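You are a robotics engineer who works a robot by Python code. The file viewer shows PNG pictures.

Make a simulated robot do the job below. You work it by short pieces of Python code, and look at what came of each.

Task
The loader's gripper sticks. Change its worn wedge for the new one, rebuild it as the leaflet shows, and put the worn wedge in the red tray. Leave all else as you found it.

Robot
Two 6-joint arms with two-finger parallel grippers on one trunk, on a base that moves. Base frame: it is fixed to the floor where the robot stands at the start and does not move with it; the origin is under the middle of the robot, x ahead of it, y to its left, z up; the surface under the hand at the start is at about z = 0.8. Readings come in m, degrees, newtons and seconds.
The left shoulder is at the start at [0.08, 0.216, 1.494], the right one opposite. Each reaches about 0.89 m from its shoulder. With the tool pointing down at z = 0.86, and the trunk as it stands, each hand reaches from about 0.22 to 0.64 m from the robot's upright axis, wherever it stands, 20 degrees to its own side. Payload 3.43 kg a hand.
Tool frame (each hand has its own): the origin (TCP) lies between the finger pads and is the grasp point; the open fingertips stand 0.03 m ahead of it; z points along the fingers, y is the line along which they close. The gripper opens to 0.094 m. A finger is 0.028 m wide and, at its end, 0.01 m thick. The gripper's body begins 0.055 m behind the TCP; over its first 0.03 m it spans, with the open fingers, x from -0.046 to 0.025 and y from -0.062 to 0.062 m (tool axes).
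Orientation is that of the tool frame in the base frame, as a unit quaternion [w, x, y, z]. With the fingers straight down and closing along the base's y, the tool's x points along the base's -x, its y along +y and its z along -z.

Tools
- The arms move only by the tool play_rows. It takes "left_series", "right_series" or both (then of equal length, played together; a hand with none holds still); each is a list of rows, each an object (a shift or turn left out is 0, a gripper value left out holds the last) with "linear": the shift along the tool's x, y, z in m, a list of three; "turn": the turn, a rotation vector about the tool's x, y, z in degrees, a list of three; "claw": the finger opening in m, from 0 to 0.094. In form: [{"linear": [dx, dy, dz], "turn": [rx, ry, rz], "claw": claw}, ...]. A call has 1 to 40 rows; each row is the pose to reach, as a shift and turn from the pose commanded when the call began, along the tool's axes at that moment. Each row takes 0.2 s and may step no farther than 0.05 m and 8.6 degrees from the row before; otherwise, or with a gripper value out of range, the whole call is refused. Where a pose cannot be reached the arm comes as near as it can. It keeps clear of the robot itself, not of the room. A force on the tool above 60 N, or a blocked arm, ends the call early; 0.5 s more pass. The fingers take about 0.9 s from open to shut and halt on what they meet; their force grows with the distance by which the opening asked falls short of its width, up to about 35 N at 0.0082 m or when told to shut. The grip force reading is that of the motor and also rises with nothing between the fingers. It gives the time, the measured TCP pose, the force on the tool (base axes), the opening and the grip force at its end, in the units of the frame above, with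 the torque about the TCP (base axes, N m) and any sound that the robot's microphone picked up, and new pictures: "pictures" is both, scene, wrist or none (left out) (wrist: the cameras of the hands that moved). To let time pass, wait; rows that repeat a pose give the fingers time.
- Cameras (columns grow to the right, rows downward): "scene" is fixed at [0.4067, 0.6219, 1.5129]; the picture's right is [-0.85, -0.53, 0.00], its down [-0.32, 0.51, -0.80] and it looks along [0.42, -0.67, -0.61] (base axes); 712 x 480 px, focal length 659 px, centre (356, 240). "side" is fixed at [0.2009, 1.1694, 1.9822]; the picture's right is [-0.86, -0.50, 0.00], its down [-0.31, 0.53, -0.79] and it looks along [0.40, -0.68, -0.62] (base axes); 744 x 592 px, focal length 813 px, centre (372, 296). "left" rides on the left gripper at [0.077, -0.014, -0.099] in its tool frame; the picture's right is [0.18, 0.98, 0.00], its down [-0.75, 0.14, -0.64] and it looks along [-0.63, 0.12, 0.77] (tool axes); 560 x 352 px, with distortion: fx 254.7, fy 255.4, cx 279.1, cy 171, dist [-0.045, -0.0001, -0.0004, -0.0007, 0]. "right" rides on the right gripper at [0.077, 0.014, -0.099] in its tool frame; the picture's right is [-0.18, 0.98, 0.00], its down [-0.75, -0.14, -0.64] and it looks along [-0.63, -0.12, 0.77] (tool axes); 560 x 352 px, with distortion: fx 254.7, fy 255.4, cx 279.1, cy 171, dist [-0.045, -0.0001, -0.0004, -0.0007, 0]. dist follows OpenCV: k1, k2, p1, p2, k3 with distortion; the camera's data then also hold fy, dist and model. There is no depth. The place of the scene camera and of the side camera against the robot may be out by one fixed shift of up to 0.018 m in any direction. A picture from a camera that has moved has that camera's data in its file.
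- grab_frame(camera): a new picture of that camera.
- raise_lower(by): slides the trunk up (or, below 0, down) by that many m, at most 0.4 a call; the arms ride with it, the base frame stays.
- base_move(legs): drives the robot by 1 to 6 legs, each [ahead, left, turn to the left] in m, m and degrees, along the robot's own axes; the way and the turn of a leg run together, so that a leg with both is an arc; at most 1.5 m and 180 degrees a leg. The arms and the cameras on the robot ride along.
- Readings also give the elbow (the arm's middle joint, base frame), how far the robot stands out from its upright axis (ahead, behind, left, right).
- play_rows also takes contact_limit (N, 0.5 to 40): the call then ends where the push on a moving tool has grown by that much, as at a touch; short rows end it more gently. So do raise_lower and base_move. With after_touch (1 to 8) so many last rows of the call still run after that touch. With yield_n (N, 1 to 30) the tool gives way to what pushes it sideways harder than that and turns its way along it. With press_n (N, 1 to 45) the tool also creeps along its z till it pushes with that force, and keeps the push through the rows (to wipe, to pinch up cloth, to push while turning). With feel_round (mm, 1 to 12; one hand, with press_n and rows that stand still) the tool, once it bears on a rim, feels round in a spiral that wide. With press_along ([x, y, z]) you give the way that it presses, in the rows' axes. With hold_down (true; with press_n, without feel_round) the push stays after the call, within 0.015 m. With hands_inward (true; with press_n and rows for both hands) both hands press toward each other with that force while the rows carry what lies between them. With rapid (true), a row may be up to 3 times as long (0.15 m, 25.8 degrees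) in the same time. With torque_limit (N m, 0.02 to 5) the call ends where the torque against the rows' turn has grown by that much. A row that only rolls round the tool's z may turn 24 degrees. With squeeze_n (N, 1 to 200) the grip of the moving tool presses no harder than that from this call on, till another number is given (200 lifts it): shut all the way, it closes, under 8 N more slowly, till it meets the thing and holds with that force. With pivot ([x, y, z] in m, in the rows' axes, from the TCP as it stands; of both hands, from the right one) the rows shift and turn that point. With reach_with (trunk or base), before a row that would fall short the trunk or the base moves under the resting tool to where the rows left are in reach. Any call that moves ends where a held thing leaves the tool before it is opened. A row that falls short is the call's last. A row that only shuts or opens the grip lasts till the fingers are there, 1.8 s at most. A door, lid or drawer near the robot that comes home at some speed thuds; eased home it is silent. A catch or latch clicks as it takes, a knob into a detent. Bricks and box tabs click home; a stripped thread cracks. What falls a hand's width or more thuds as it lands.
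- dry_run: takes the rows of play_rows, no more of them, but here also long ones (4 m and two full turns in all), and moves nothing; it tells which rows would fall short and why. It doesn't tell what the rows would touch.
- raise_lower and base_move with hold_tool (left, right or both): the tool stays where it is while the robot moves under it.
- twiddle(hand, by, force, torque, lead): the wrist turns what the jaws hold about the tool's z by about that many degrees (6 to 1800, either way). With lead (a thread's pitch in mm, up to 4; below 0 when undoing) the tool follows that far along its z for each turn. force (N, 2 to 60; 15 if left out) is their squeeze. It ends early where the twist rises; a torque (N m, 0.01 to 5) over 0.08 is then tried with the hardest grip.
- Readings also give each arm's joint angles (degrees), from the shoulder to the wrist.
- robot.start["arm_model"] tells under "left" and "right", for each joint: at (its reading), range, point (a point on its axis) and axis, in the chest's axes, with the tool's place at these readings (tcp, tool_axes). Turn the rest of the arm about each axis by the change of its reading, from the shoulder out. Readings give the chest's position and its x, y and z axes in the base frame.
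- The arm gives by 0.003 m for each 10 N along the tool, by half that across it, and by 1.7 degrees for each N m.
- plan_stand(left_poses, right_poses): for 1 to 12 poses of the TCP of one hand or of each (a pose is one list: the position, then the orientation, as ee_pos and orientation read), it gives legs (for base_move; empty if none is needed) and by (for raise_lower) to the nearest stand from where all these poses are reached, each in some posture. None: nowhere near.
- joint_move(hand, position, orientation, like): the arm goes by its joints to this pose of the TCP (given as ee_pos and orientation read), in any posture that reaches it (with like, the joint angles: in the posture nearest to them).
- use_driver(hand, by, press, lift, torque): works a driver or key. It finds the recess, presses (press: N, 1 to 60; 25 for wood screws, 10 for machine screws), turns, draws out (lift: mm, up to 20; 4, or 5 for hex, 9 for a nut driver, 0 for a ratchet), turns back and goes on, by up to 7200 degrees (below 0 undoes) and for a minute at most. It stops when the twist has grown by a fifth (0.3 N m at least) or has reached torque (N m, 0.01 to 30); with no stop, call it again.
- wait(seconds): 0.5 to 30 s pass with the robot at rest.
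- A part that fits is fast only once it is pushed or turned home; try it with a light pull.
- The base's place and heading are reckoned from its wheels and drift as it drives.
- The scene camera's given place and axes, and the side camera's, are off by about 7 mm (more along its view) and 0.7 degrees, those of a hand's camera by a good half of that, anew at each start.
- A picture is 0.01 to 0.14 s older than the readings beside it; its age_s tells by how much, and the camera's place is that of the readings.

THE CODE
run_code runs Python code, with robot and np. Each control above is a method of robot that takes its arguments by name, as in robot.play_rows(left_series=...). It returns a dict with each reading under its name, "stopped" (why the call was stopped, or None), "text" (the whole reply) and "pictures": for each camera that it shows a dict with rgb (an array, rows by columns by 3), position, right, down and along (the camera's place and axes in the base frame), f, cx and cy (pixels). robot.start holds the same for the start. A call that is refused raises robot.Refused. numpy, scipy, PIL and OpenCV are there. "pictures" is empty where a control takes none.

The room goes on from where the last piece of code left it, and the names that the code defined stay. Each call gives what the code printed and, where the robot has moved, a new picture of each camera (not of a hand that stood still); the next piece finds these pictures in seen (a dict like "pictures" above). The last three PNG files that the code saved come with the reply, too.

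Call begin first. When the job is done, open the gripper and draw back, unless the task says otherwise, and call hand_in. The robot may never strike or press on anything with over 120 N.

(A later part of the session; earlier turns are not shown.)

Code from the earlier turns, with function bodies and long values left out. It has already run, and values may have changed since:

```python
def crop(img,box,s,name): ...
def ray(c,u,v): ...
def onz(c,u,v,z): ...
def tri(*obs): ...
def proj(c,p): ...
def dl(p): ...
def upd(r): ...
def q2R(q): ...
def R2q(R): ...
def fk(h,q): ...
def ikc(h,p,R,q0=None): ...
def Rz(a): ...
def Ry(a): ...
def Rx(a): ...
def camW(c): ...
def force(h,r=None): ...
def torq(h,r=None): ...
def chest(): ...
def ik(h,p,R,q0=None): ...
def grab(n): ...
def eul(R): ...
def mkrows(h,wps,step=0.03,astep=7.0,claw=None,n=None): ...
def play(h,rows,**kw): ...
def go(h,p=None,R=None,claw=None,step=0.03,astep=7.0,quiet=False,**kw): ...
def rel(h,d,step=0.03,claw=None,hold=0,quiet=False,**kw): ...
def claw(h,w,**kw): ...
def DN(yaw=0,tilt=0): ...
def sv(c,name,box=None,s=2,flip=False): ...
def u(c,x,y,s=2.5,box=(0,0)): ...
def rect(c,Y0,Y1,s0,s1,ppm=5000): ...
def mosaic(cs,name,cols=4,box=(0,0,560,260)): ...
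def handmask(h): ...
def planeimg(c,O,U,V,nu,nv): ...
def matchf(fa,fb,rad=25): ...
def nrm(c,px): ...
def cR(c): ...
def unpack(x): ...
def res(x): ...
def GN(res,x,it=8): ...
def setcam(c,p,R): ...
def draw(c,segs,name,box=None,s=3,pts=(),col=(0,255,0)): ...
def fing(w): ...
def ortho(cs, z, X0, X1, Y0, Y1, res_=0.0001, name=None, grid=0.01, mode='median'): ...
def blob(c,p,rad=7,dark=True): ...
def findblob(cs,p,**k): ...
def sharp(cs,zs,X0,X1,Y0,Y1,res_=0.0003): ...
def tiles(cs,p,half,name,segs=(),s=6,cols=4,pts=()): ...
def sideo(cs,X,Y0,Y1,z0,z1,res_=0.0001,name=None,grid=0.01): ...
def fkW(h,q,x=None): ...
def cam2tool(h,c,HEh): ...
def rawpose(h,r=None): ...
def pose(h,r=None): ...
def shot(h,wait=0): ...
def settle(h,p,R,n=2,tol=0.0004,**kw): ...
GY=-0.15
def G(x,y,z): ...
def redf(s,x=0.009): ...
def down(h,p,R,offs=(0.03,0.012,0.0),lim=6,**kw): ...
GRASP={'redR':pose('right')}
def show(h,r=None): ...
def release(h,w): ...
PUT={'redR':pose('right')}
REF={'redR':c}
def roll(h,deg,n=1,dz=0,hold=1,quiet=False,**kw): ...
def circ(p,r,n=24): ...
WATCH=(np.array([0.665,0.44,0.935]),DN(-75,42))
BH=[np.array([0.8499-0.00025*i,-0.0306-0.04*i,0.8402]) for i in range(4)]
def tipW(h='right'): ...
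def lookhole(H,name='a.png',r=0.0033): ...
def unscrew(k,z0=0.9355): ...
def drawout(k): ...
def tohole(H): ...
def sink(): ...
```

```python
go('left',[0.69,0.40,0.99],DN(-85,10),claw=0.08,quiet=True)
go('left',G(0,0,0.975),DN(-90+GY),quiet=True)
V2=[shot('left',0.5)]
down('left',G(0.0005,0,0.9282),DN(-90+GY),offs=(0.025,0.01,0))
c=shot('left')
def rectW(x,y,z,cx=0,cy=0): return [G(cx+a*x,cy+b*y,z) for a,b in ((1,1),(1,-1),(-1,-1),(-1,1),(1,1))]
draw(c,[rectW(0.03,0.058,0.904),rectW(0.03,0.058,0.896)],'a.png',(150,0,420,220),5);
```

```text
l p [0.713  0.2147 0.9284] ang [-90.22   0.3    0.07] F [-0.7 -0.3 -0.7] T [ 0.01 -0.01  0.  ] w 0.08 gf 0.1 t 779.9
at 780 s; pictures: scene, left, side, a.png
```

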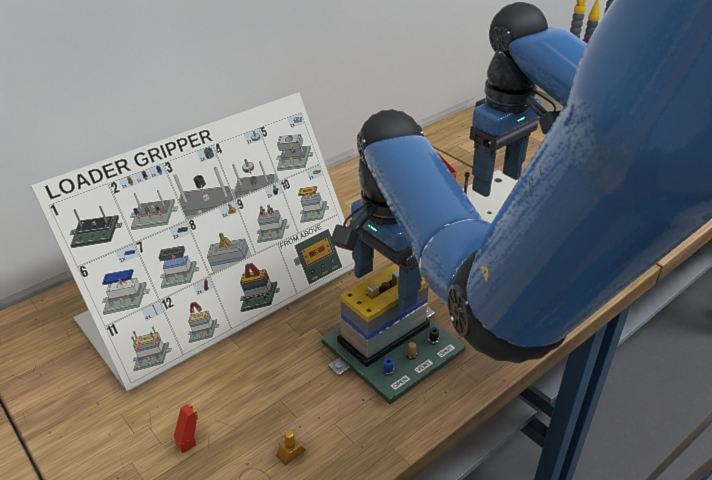

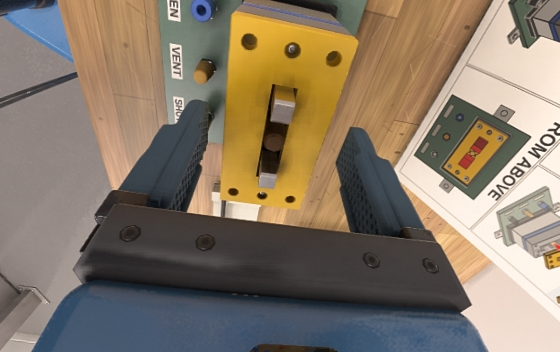

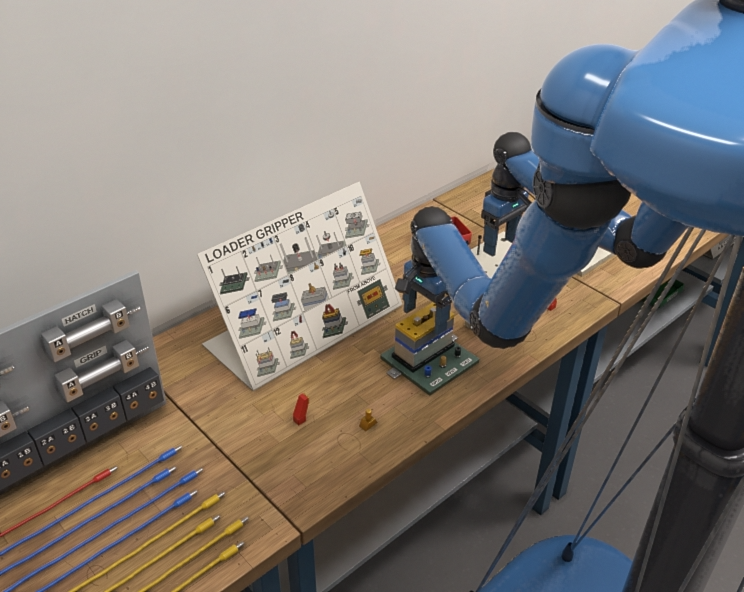

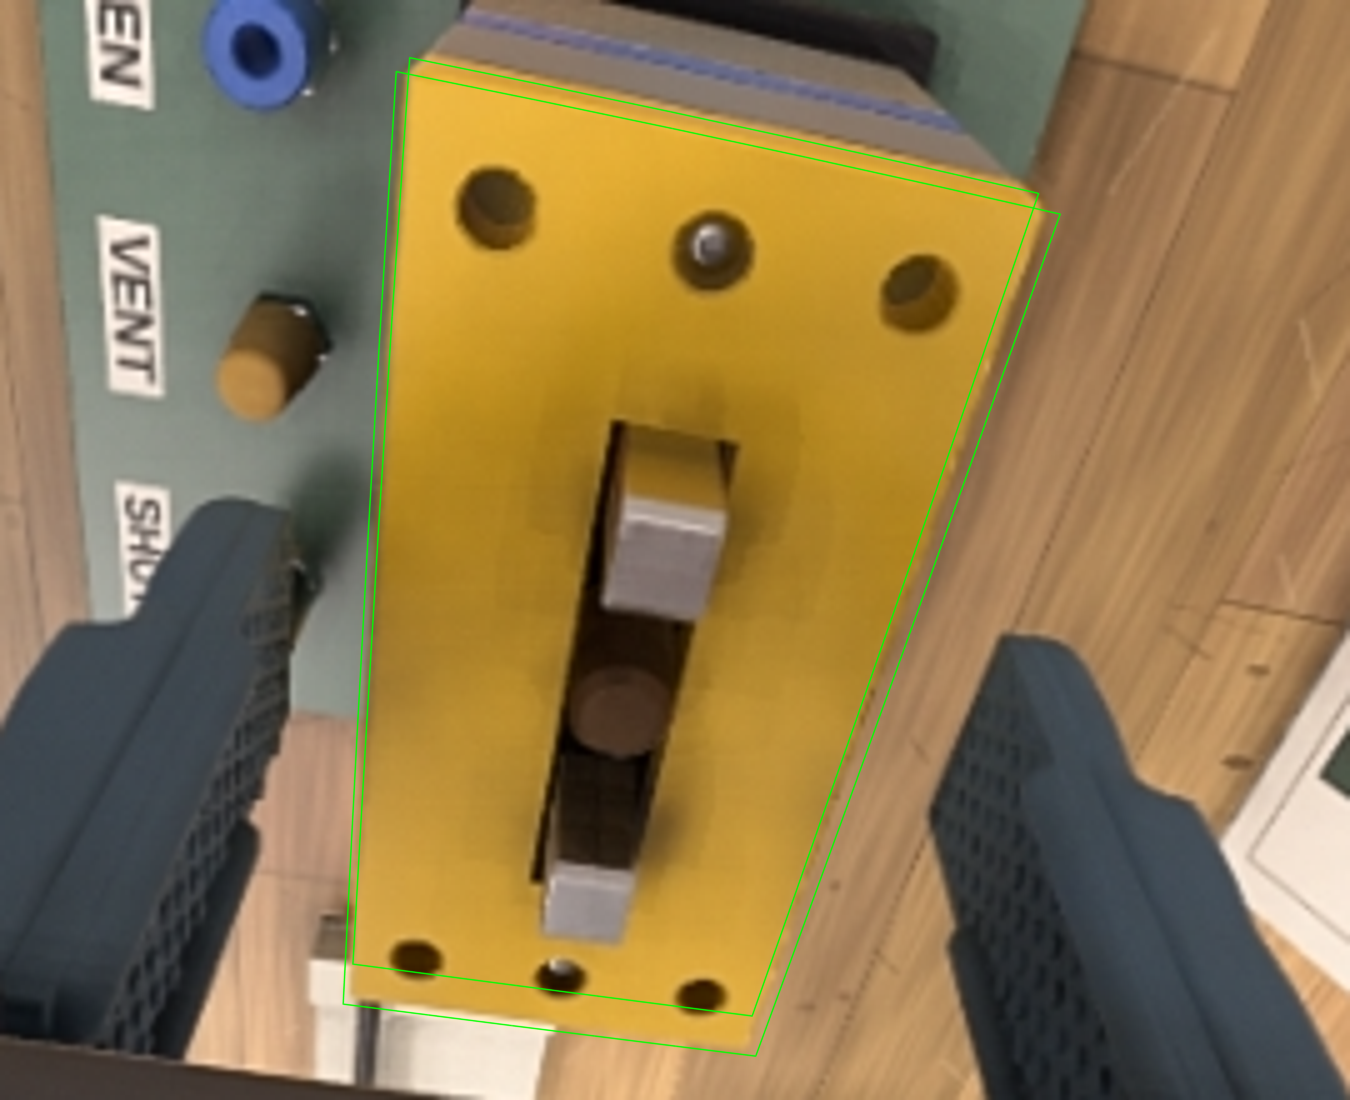

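```python
rel('left',[-0.0013,0.0002,0],hold=1)
claw('left',0)
GRASP['cover']=pose('left');GR_cover=shot('left')
for i in range(5):
    r=rel('left',[0,0,0.002],contact_limit=15)
    if r['stopped'] or abs(force('left')[2])>15: break
c=shot('right')
```

```text
l p [0.7105 0.2151 0.9276] ang [-90.28   0.3    0.07] F [ 0.1 -0.4 -0.3] T [0.   0.   0.01] w 0.08 gf 0.2 t 780.4  
l p [0.711  0.2145 0.9284] ang [-90.28   0.21   0.12] F [ 0.4  0.4 -0.2] T [-0.   -0.02  0.  ] w 0.0572 gf 35.4 t 782.0  
l p [0.7112 0.215  0.9308] ang [-90.31   0.21   0.09] F [ 0.1 -0.9 -1.6] T [-0.04  0.01  0.  ] w 0.0572 gf 35.0 t 782.7  
l p [0.7114 0.2151 0.933 ] ang [-90.31   0.24   0.12] F [ 0.5  0.1 -1.8] T [ 0.    0.02 -0.03] w 0.0572 gf 35.1 t 783.2  
l p [0.7113 0.2151 0.9349] ang [-90.3    0.18   0.15] F [-0.  -0.2 -1.6] T [ 0.01  0.03 -0.03] w 0.0572 gf 35.0 t 783.8  
l p [0.7103 0.2147 0.9371] ang [-90.3    0.18   0.15] F [ 0.6 -0.1 -2.2] T [ 0.02 -0.03 -0.04] w 0.0572 gf 34.8 t 784.5  
l p [0.7106 0.2148 0.9391] ang [-90.3    0.12   0.18] F [-0.3 -0.5 -1.7] T [-0.04 -0.03 -0.03] w 0.0572 gf 35.1 t 785.1
at 785 s; pictures: scene, left, side
```

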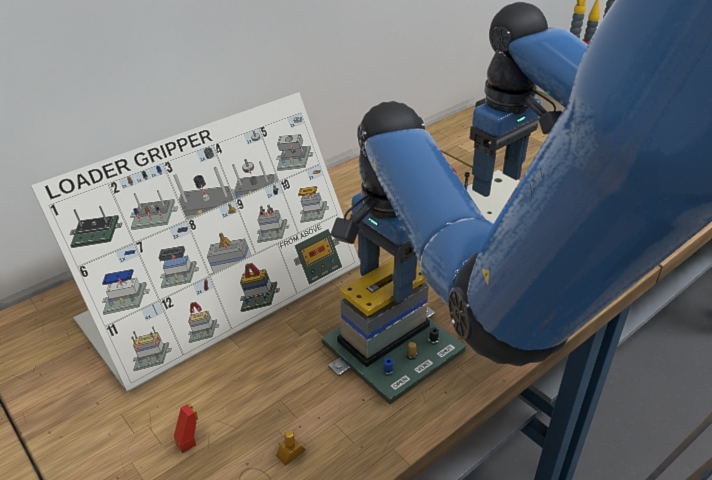

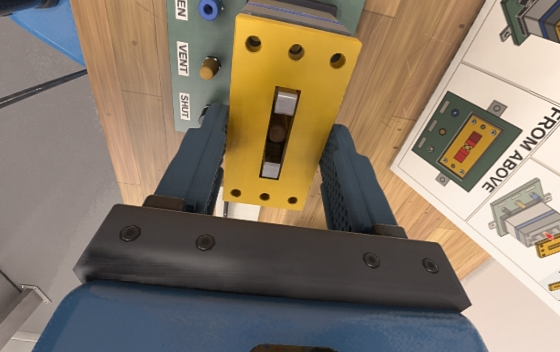

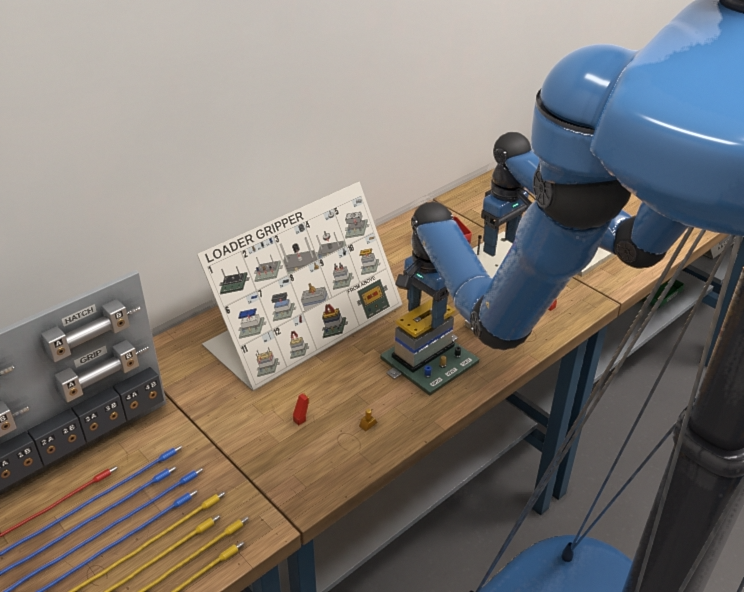

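```python
rel('left',[0,0,0.03],step=0.005,contact_limit=5)
go('left',[0.66,0.45,0.97],DN(-90),quiet=True)
go('left',[0.615,0.575,0.90],DN(-90),quiet=True)
down('left',[0.615,0.575,0.838],DN(-90),offs=(0.02,0.0))
r=rel('left',[0,0,-0.012],step=0.001,contact_limit=3)
```

```text
l p [0.7111 0.2156 0.9701] ang [-90.29   0.18   0.15] F [ 0.6  0.4 -1. ] T [ 0.   -0.01  0.02] w 0.0572 gf 34.8 t 786.7  
l p [0.615  0.5749 0.8382] ang [-90.03  -0.27   0.08] F [-0.1  0.2 -2.6] T [ 0.02 -0.03 -0.02] w 0.0572 gf 34.5 t 794.0  
l p [0.6158 0.5754 0.8345] ang [-89.96  -0.27   0.08] F [-0.2  0.9 -0.8] T [ 0.06 -0.03  0.01] w 0.0572 gf 35.1 t 795.8 TOUCH in row 7 (
at 796 s; pictures: scene, left, side
```

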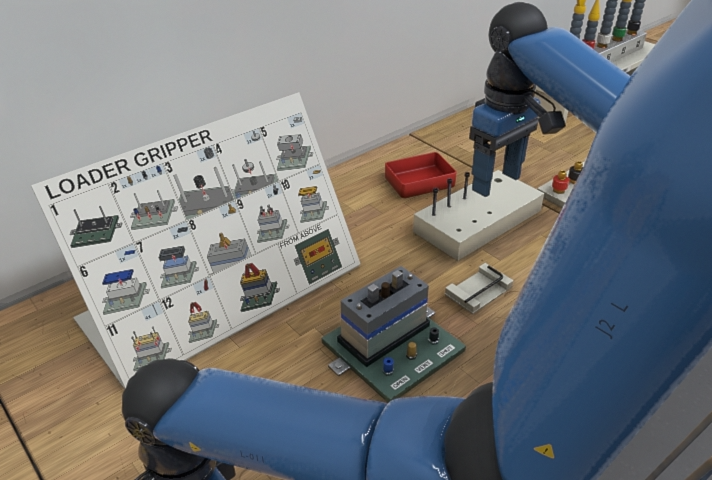

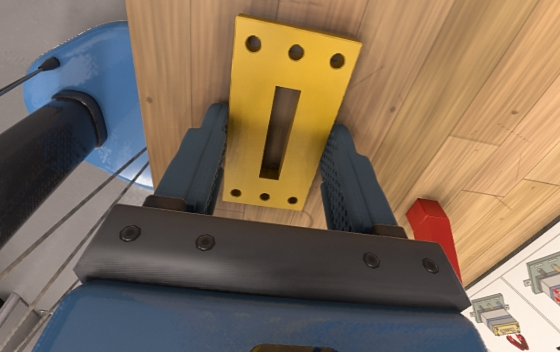

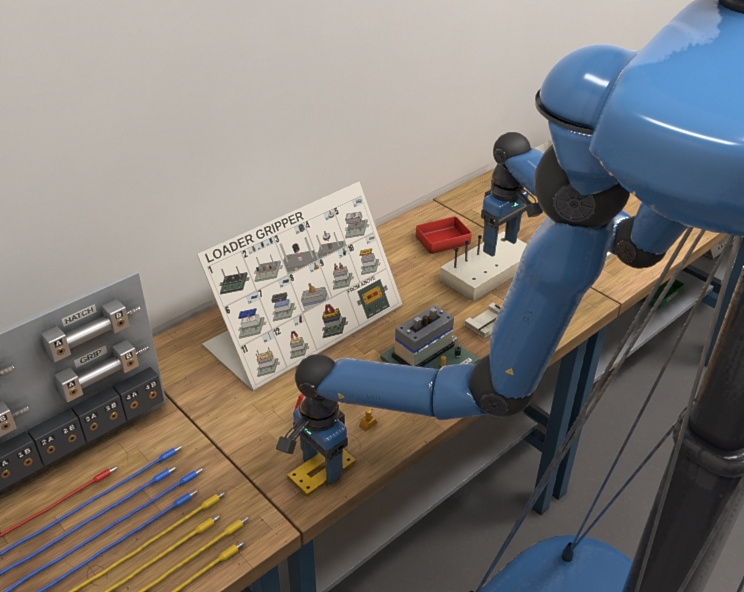

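```python
rel('left',[0,0,-0.0005],hold=1)
PUT['cover']=pose('left')
release('left',0.08)
rel('left',[0,0,0.06],step=0.015,quiet=True)
REF['cover']=shot('left')
go('left',[0.66,0.42,0.98],DN(-90),claw=0.094,quiet=True)
def survey(h='left',z=0.962):
    V=[]
    for p,y in (([0.7115,0.245,z],-90),([0.7115,0.20,z],-90),([0.70,0.228,z],-45),([0.705,0.215,z],0),([0.725,0.215,z],0),([0.70,0.202,z],45),([0.7115,0.21,z],90)):
        go(h,p,DN(y),quiet=True);V.append(shot(h,0.5))
    return V
V3=survey()
tiles(V3[:3]+V3[3:4]+V3[5:],G(0,0,0.9),75,'a.png',s=4,cols=3)
ortho(V3,0.894,0.675,0.75,0.15,0.28,name='b.png');
ortho(V3,0.9165,0.695,0.73,0.18,0.25,0.00005,name='c.png',grid=0.005);
```

```text
l p [0.6143 0.5758 0.8343] ang [-89.96  -0.22   0.09] F [0.5 0.9 0.8] T [ 0.05 -0.04  0.02] w 0.0572 gf 34.6 t 796.5  
l p [0.6147 0.5753 0.8336] ang [-90.02  -0.08   0.07] F [-0.1  1.3  0.6] T [ 0.01 -0.03  0.01] w 0.0797 gf 0.0 t 797.6
at 816 s; pictures: scene, left, side, a.png, b.png, c.png
```

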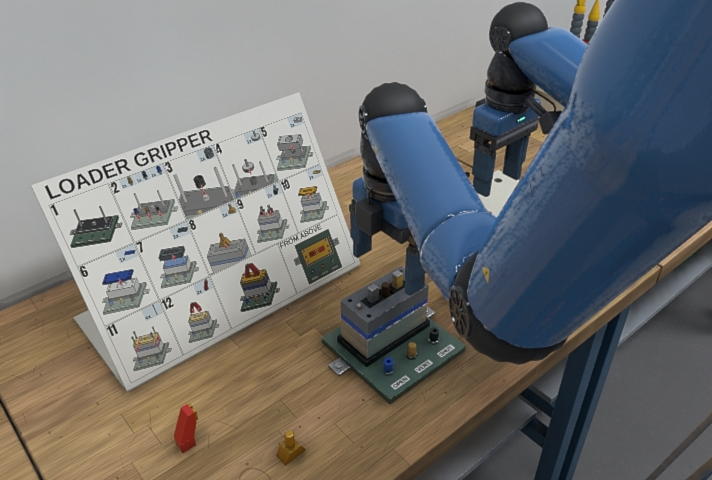

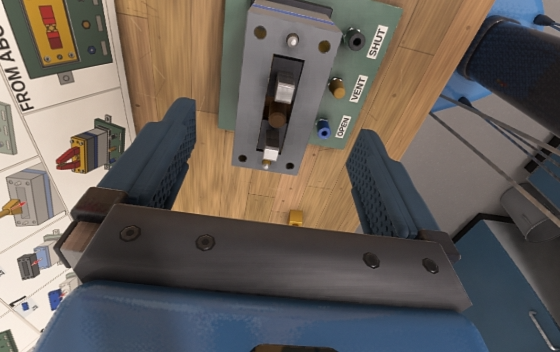

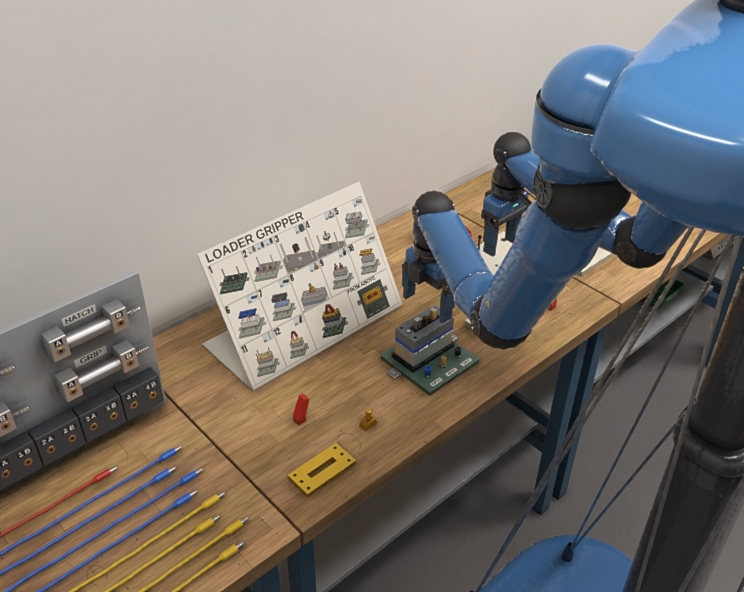

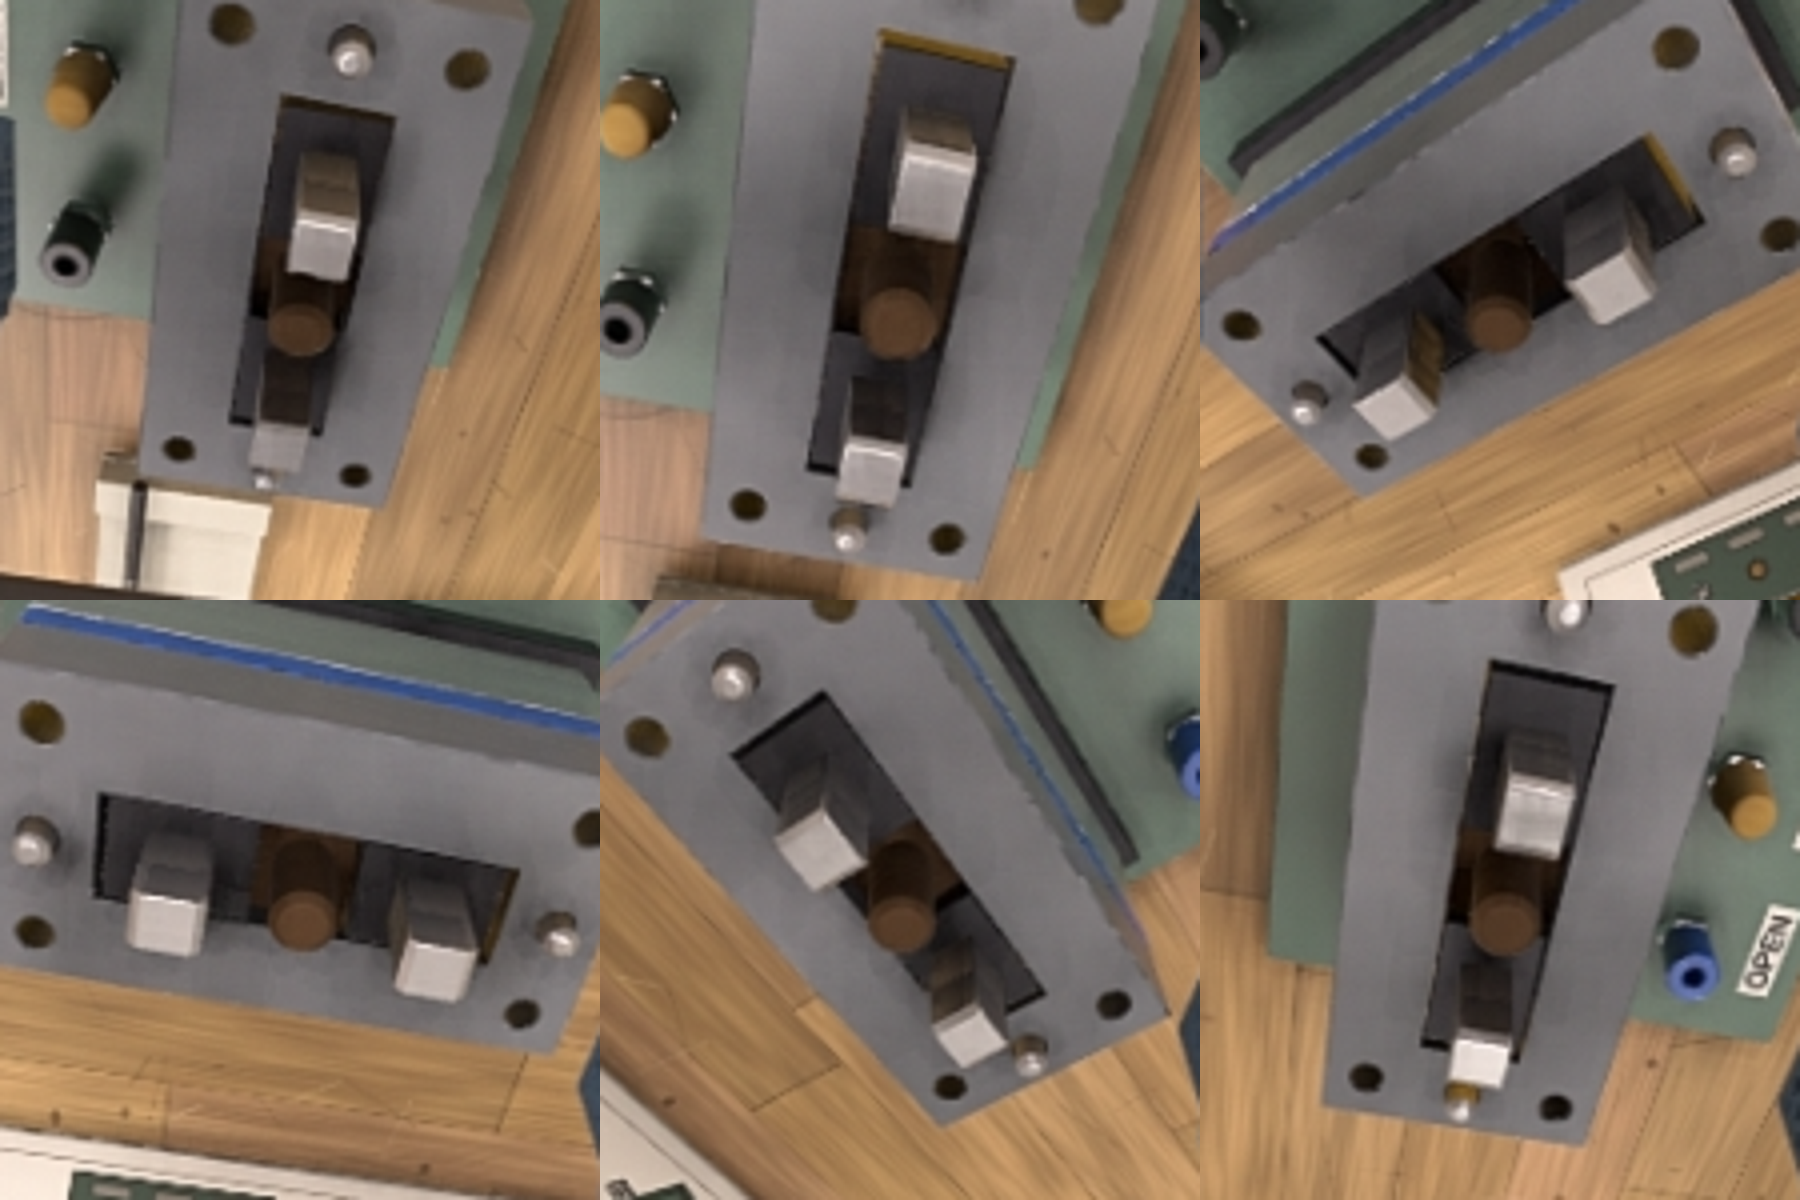

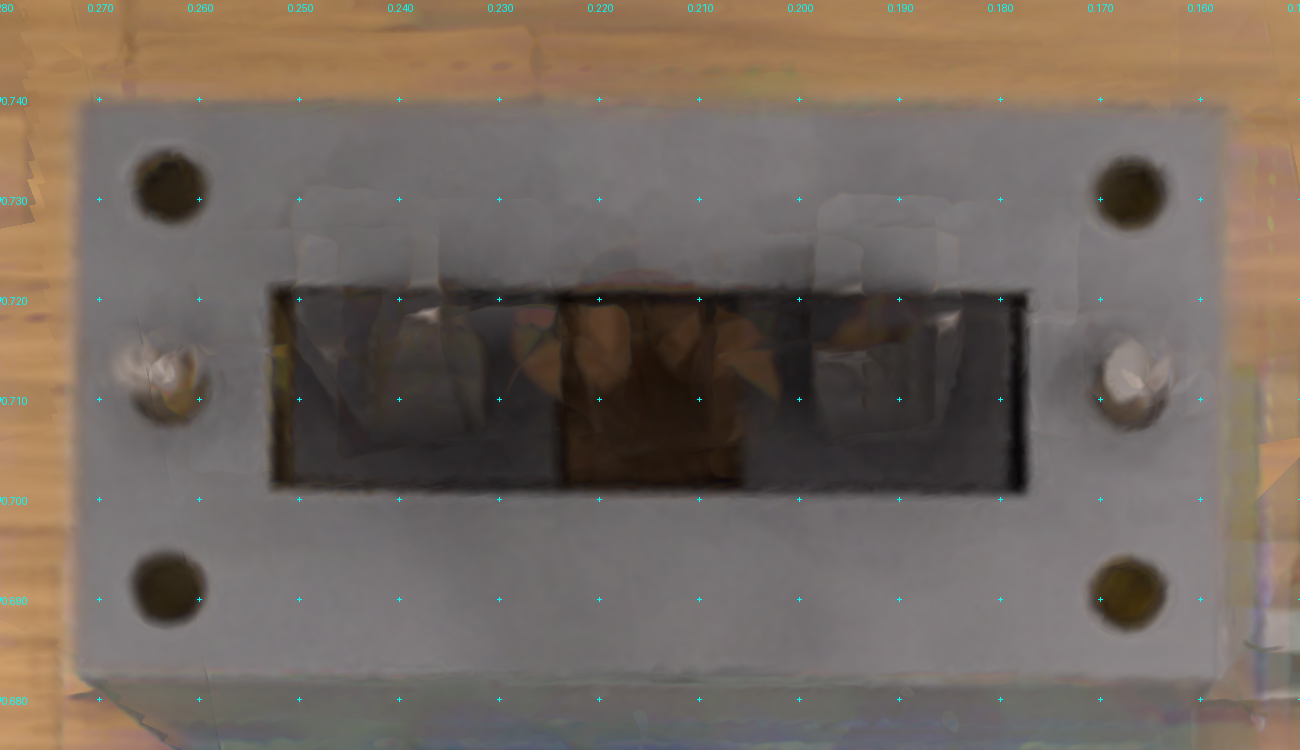

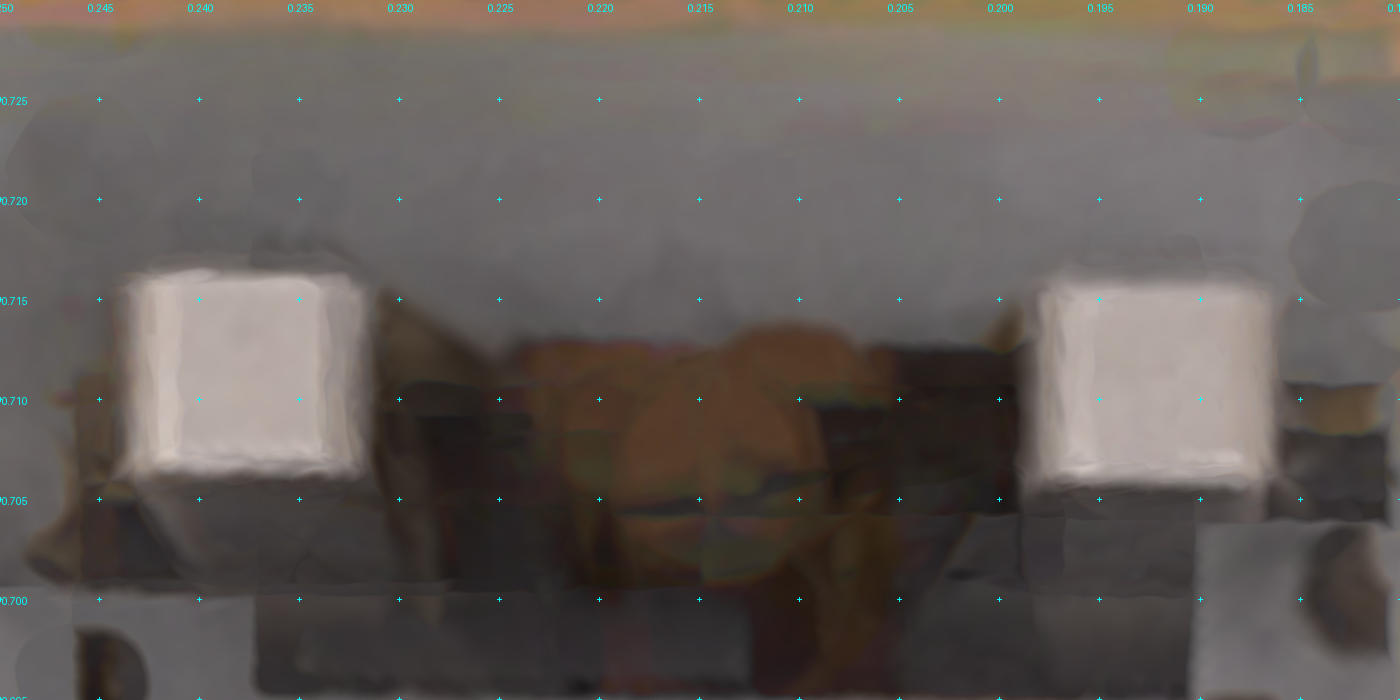

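```python
G0=np.array([0.7112,0.215,0.0]);GY=-0.25;RG=Rz(GY)
go('left',G(0,0.0245,0.965),DN(0),claw=0.025,quiet=True)
go('left',G(0,0.0245,0.965),DN(-90+GY),quiet=True)
down('left',G(0.0002,0.0245,0.929),DN(-90+GY),offs=(0.022,0.009,0))
GRpre_jawL=shot('left')
claw('left',0)
GRASP['jawL']=pose('left');GR_jawL=shot('left');sv(GR_jawL,'a.png',(200,60,360,200),6)
for i in range(4):
    r=rel('left',[0,0,0.002],contact_limit=10)
    if r['stopped'] or abs(force('left')[2])>10: break
```

```text
l p [0.711  0.2403 0.9287] ang [-89.95  -0.29  -0.09] F [ 0.1  0.3 -0.2] T [ 0.01 -0.02  0.02] w 0.0252 gf 0.1 t 824.4  
l p [0.7116 0.2393 0.9291] ang [-89.95  -0.23  -0.12] F [0.6 0.4 0.4] T [-0.03 -0.02 -0.04] w 0.0096 gf 35.3 t 825.3  
l p [0.7116 0.2394 0.9302] ang [-90.01  -0.23  -0.12] F [0.2 0.8 0.4] T [-0.03 -0.02  0.01] w 0.0096 gf 34.7 t 825.8  
l p [0.7115 0.2394 0.9327] ang [-90.01  -0.29  -0.09] F [-0.1 -0.3 -0.5] T [-0.01 -0.    0.01] w 0.0096 gf 34.8 t 826.3  
l p [0.7116 0.24   0.9353] ang [-89.95  -0.29  -0.09] F [ 0.1  0.7 -1.5] T [ 0.04  0.01 -0.01] w 0.0096 gf 35.1 t 827.0  
l p [0.7115 0.2398 0.9363] ang [-89.95  -0.29  -0.09] F [-0.3  0.1 -1.1] T [ 0.01 -0.02 -0.03] w 0.0096 gf 35.2 t 827.5
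at 827 s; pictures: scene, left, side, a.png
```

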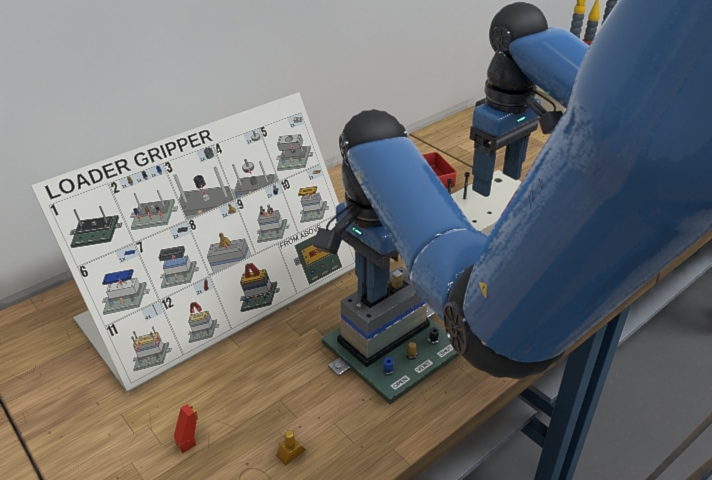

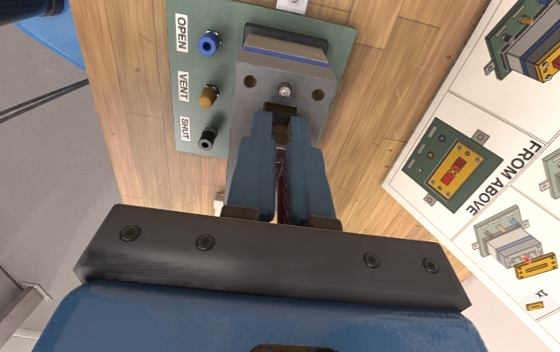

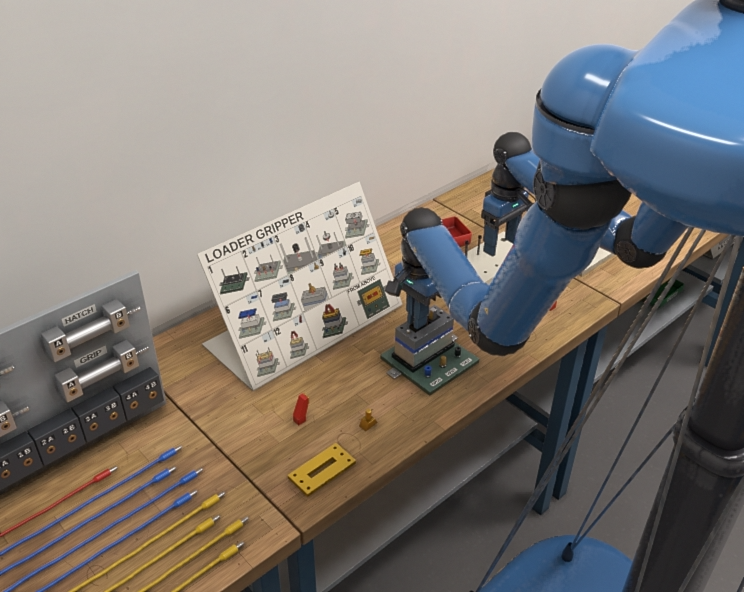

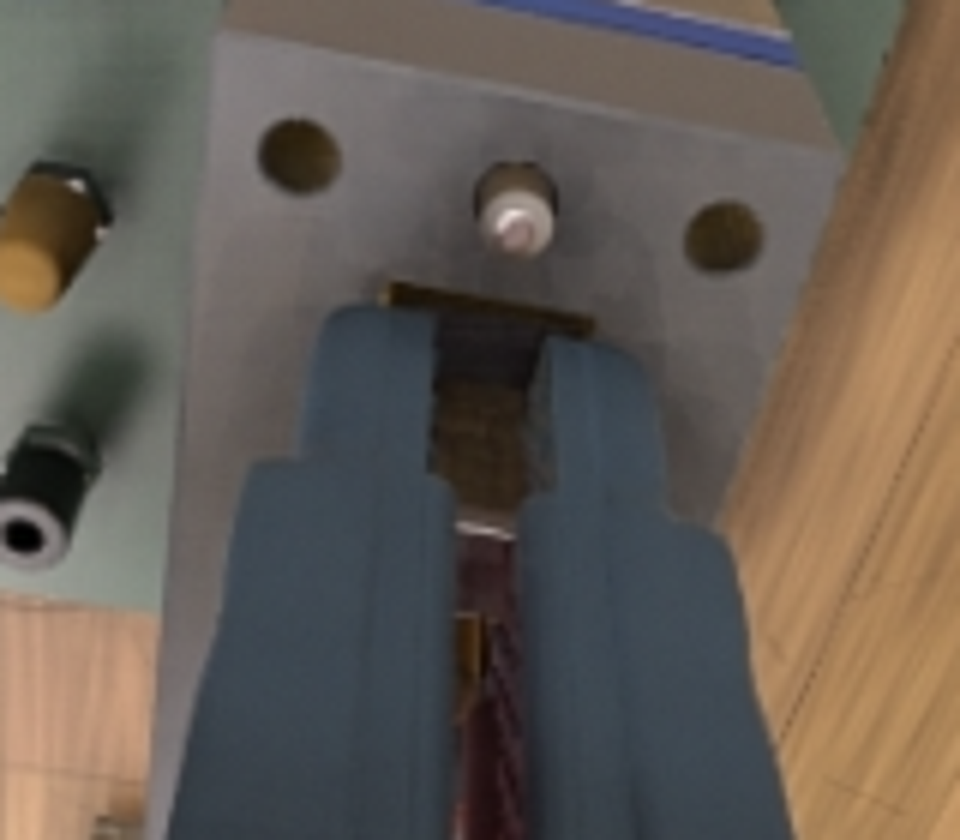

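```python
r=rel('left',[0,0,0.045],step=0.005,contact_limit=5)
if not r['stopped']:
    go('left',[0.73,0.36,0.98],DN(-90),quiet=True)
    go('left',[0.745,0.40,0.92],DN(-90),quiet=True)
    down('left',[0.745,0.40,0.864],DN(-90),offs=(0.02,0.0),lim=3)
    r=rel('left',[0,0,-0.012],step=0.001,contact_limit=2.5)
```

```text
l p [0.7116 0.2391 0.981 ] ang [-89.97  -0.29  -0.09] F [-0.3  0.  -1.3] T [-0.01  0.01  0.03] w 0.0096 gf 35.0 t 829.8  
l p [0.745  0.4008 0.8641] ang [-90.04  -0.04  -0.02] F [-0.3 -0.5  0.1] T [0.   0.   0.03] w 0.0096 gf 35.1 t 835.5  
l p [0.7442 0.4004 0.8586] ang [-90.04  -0.17  -0.01] F [ 0.  -0.1 -1.6] T [ 0.03 -0.   -0.03] w 0.0096 gf 35.1 t 837.3 TOUCH in row 7 (
at 837 s; pictures: scene, left, side
```

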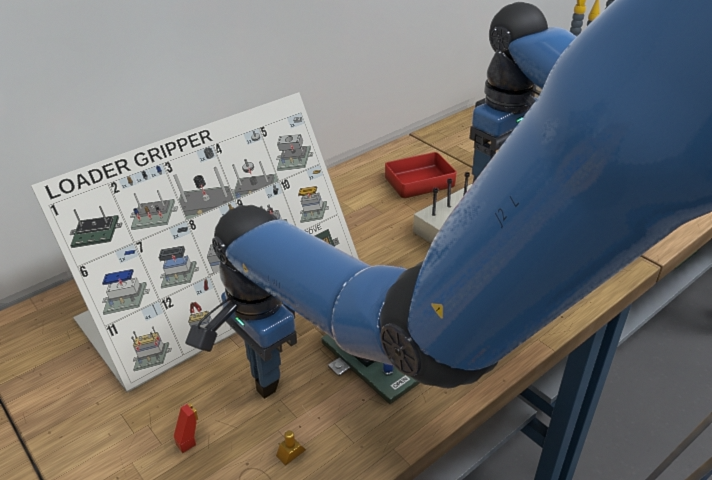

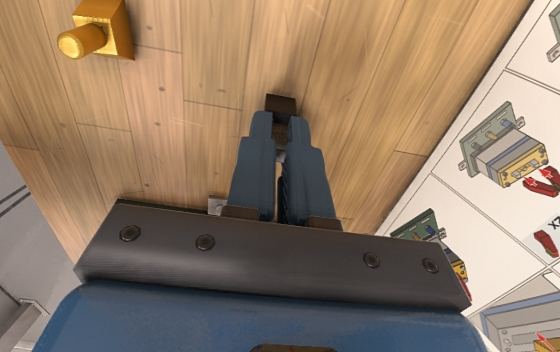

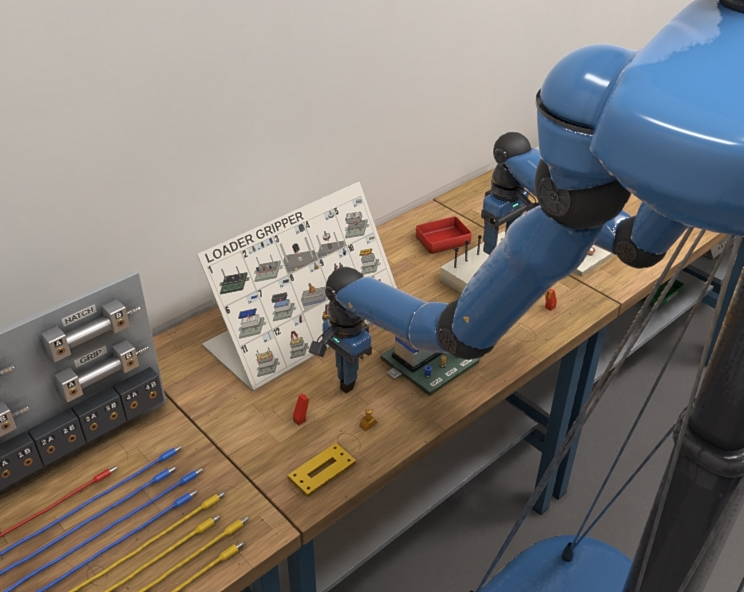

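```python
def seat(h,f=1.2,mx=8,d=0.0006):
    for i in range(mx):
        r=rel(h,[0,0,-d],hold=3,quiet=True)
        F=np.array(r.get(h+'_mean force',r[h+'_wrist_force']))
        print('  z %.4f Fz %.1f'%(pose(h)[0][2],F[2]),end='')
        if F[2]>f: print();return True
    print();return False
if seat('left'):
    PUT['jawL']=pose('left');release('left',0.025);rel('left',[0,0,0.04],step=0.01,quiet=True);REF['jawL']=shot('left')
    go('left',[0.70,0.43,0.97],DN(-80,20),claw=0.094,quiet=True)
    go('left',*WATCH)
    go('right',G(0,-0.0245,0.975),DN(90+GY),claw=0.025,quiet=True)
    down('right',G(0.0002,-0.0245,0.929),DN(90+GY),offs=(0.022,0.009,0))
    GRpre_jawR=shot('right');sv(GRpre_jawR,'a.png',(200,50,380,200),6)
```

```text
z 0.8585 Fz 0.6  z 0.8585 Fz 0.5  z 0.8585 Fz 3.5
l p [0.7448 0.4013 0.858 ] ang [-90.04  -0.18   0.04] F [0.5 0.2 0. ] T [ 0.01 -0.02  0.  ] w 0.0252 gf 0.1 t 841.8  
l p [0.6655 0.439  0.9344] ang [-75.03   9.74 -39.89] F [ 0.  -0.4 -0.4] T [-0.02 -0.01 -0.01] w 0.0943 gf 0.1 t 845.5  
r p [0.7112 0.1905 0.9291] ang [89.79  0.33  0.02] F [ 0.4  0.3 -0.3] T [ 0.03  0.02 -0.03] w 0.0256 gf 0.2 t 851.8
at 852 s; pictures: scene, right, left, side, a.png
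```

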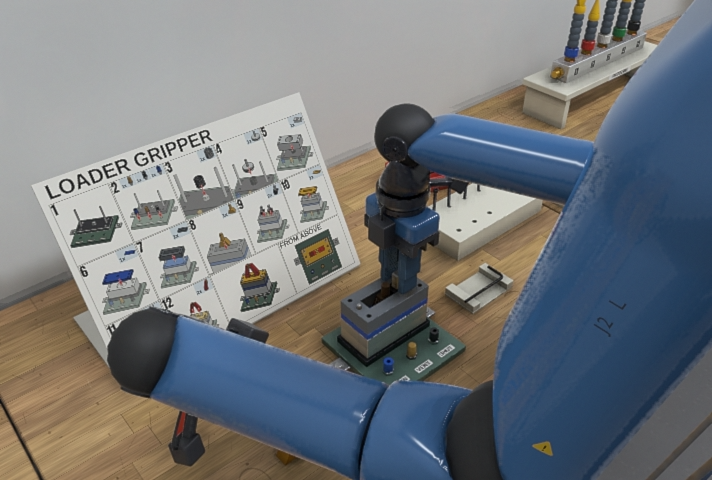

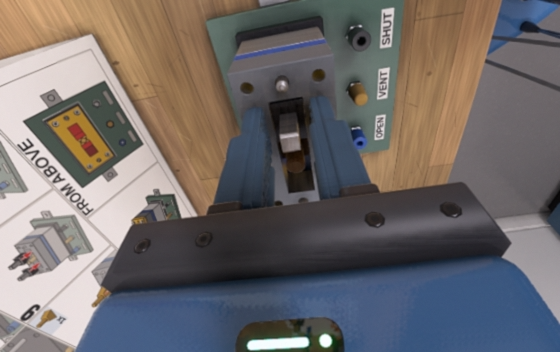

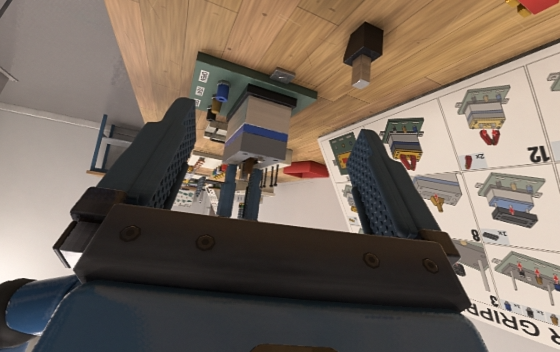

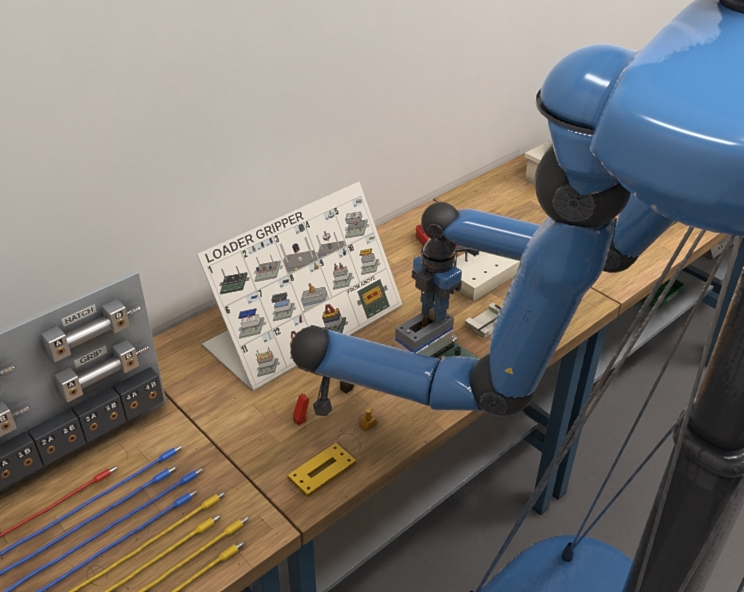

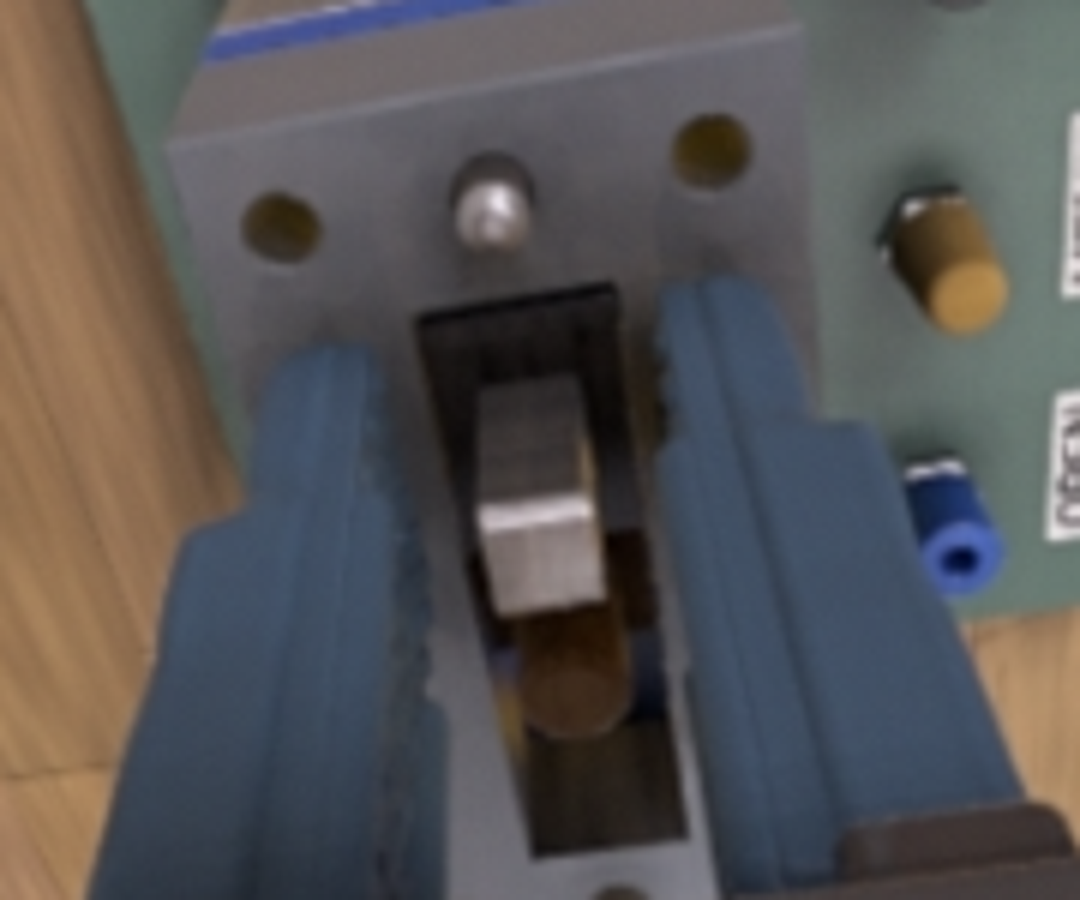

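```python
claw('right',0,squeeze_n=200)
GRASP['jawR']=pose('right');GR_jawR=shot('right')
r=rel('right',[0,0,0.006],step=0.002,contact_limit=8)
if not r['stopped']: r=rel('right',[0,0,0.045],step=0.005,contact_limit=5)
if not r['stopped']:
    go('right',[0.71,0.08,0.98],DN(90),quiet=True)
    go('right',[0.708,-0.07,0.93],DN(90),quiet=True)
    down('right',[0.708,-0.07,0.865],DN(90),offs=(0.02,0.0),lim=3)
    r=rel('right',[0,0,-0.012],step=0.001,contact_limit=2.5)
    if seat('right'):
        PUT['jawR']=pose('right');release('right',0.025);rel('right',[0,0,0.04],step=0.01,quiet=True);REF['jawR']=shot('right')
```

```text
r p [0.7109 0.1903 0.9282] ang [89.79  0.25 -0.04] F [-0.9 -0.1  1.1] T [-0.04 -0.01  0.02] w 0.0095 gf 35.1 t 852.8  
r p [0.7112 0.1905 0.935 ] ang [89.79  0.25 -0.04] F [ 0.4  0.  -1.4] T [-0.02 -0.01  0.01] w 0.0095 gf 35.2 t 853.8  
r p [0.7115 0.1904 0.9799] ang [89.78  0.27 -0.01] F [-0.4 -0.4 -0.6] T [ 0.   -0.04 -0.01] w 0.0095 gf 35.3 t 856.0  
r p [ 0.709  -0.0707  0.8657] ang [89.8  -0.12 -0.02] F [ 0.3  0.8 -0.8] T [-0.03  0.    0.  ] w 0.0095 gf 34.7 t 862.2  
r p [ 0.7094 -0.07    0.8585] ang [89.8  -0.12 -0.02] F [ 0.3 -1.   0.7] T [ 0.04 -0.03  0.01] w 0.0095 gf 34.6 t 864.3 TOUCH in row 8 ( 
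  z 0.8585 Fz 0.6  z 0.8585 Fz 0.5  z 0.8583 Fz 3.1
r p [ 0.7095 -0.0703  0.8583] ang [90.07  0.13  0.05] F [ 0.2 -0.8 -0.1] T [ 0.03 -0.    0.  ] w 0.0249 gf 0.0 t 869.0
at 870 s; pictures: scene, right, side
```

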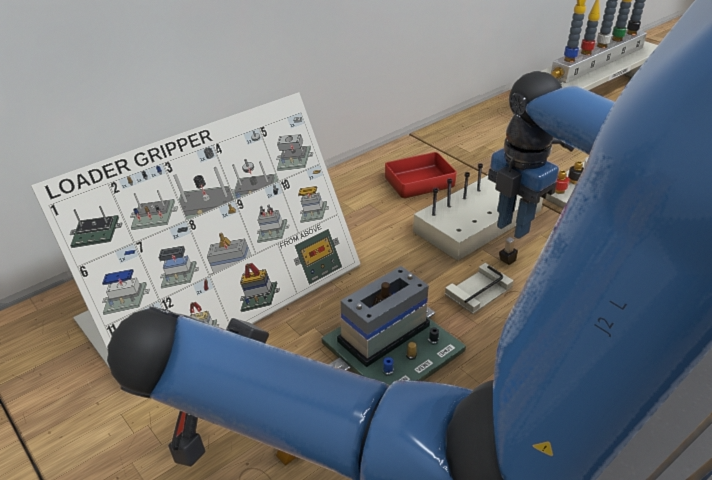

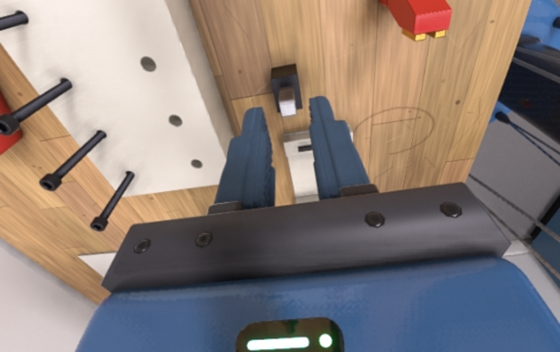

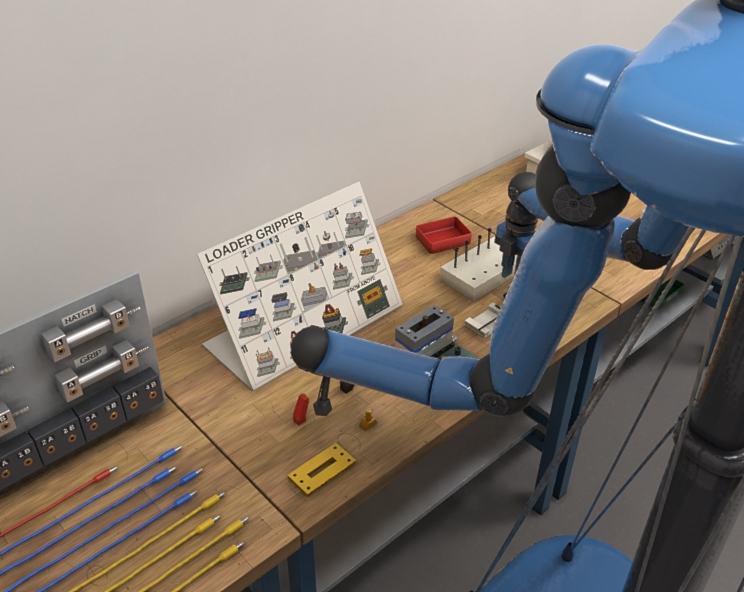

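```python
go('right',[0.70,0.05,0.97],DN(90),claw=0.094,quiet=True)
V4=[]
for p,y in (([0.7115,0.19,0.955],90),([0.7115,0.235,0.955],90),([0.715,0.218,0.955],45),([0.73,0.215,0.955],0),([0.715,0.212,0.955],-45),([0.69,0.215,0.95],0)):
    go('right',p,DN(y),quiet=True);V4.append(shot('right',0.5))
def boost(c,g=0.55):
    c=dict(c);c['rgb']=(255*(c['rgb']/255.)**g).astype(np.uint8);return c
tiles([boost(c) for c in V4],G(0,0,0.893),55,'a.png',s=5,cols=3)
print(sharp(V4,np.arange(0.903,0.913,0.001),0.7035,0.719,0.207,0.223))
ortho([boost(c) for c in V4],0.908,0.695,0.73,0.19,0.24,0.00005,name='c.png',grid=0.005);
```

```text
[(np.float64(0.903), 6, 0.586), (np.float64(0.904), 6, 0.579), (np.float64(0.905), 6, 0.575), (np.float64(0.906), 6, 0.569), (np.float64(0.907), 6, 0.566), (np.float64(0.908), 6, 0.564), (np.float64(0.909), 6, 0.566), (np.float64(0.91), 6, 0.57), (np.float64(0.911), 6, 0.574), (np.float64(0.912), 6, 0.574), (np.float64(0.913), 6, 0.571)]
at 885 s; pictures: scene, right, side, a.png, c.png
```

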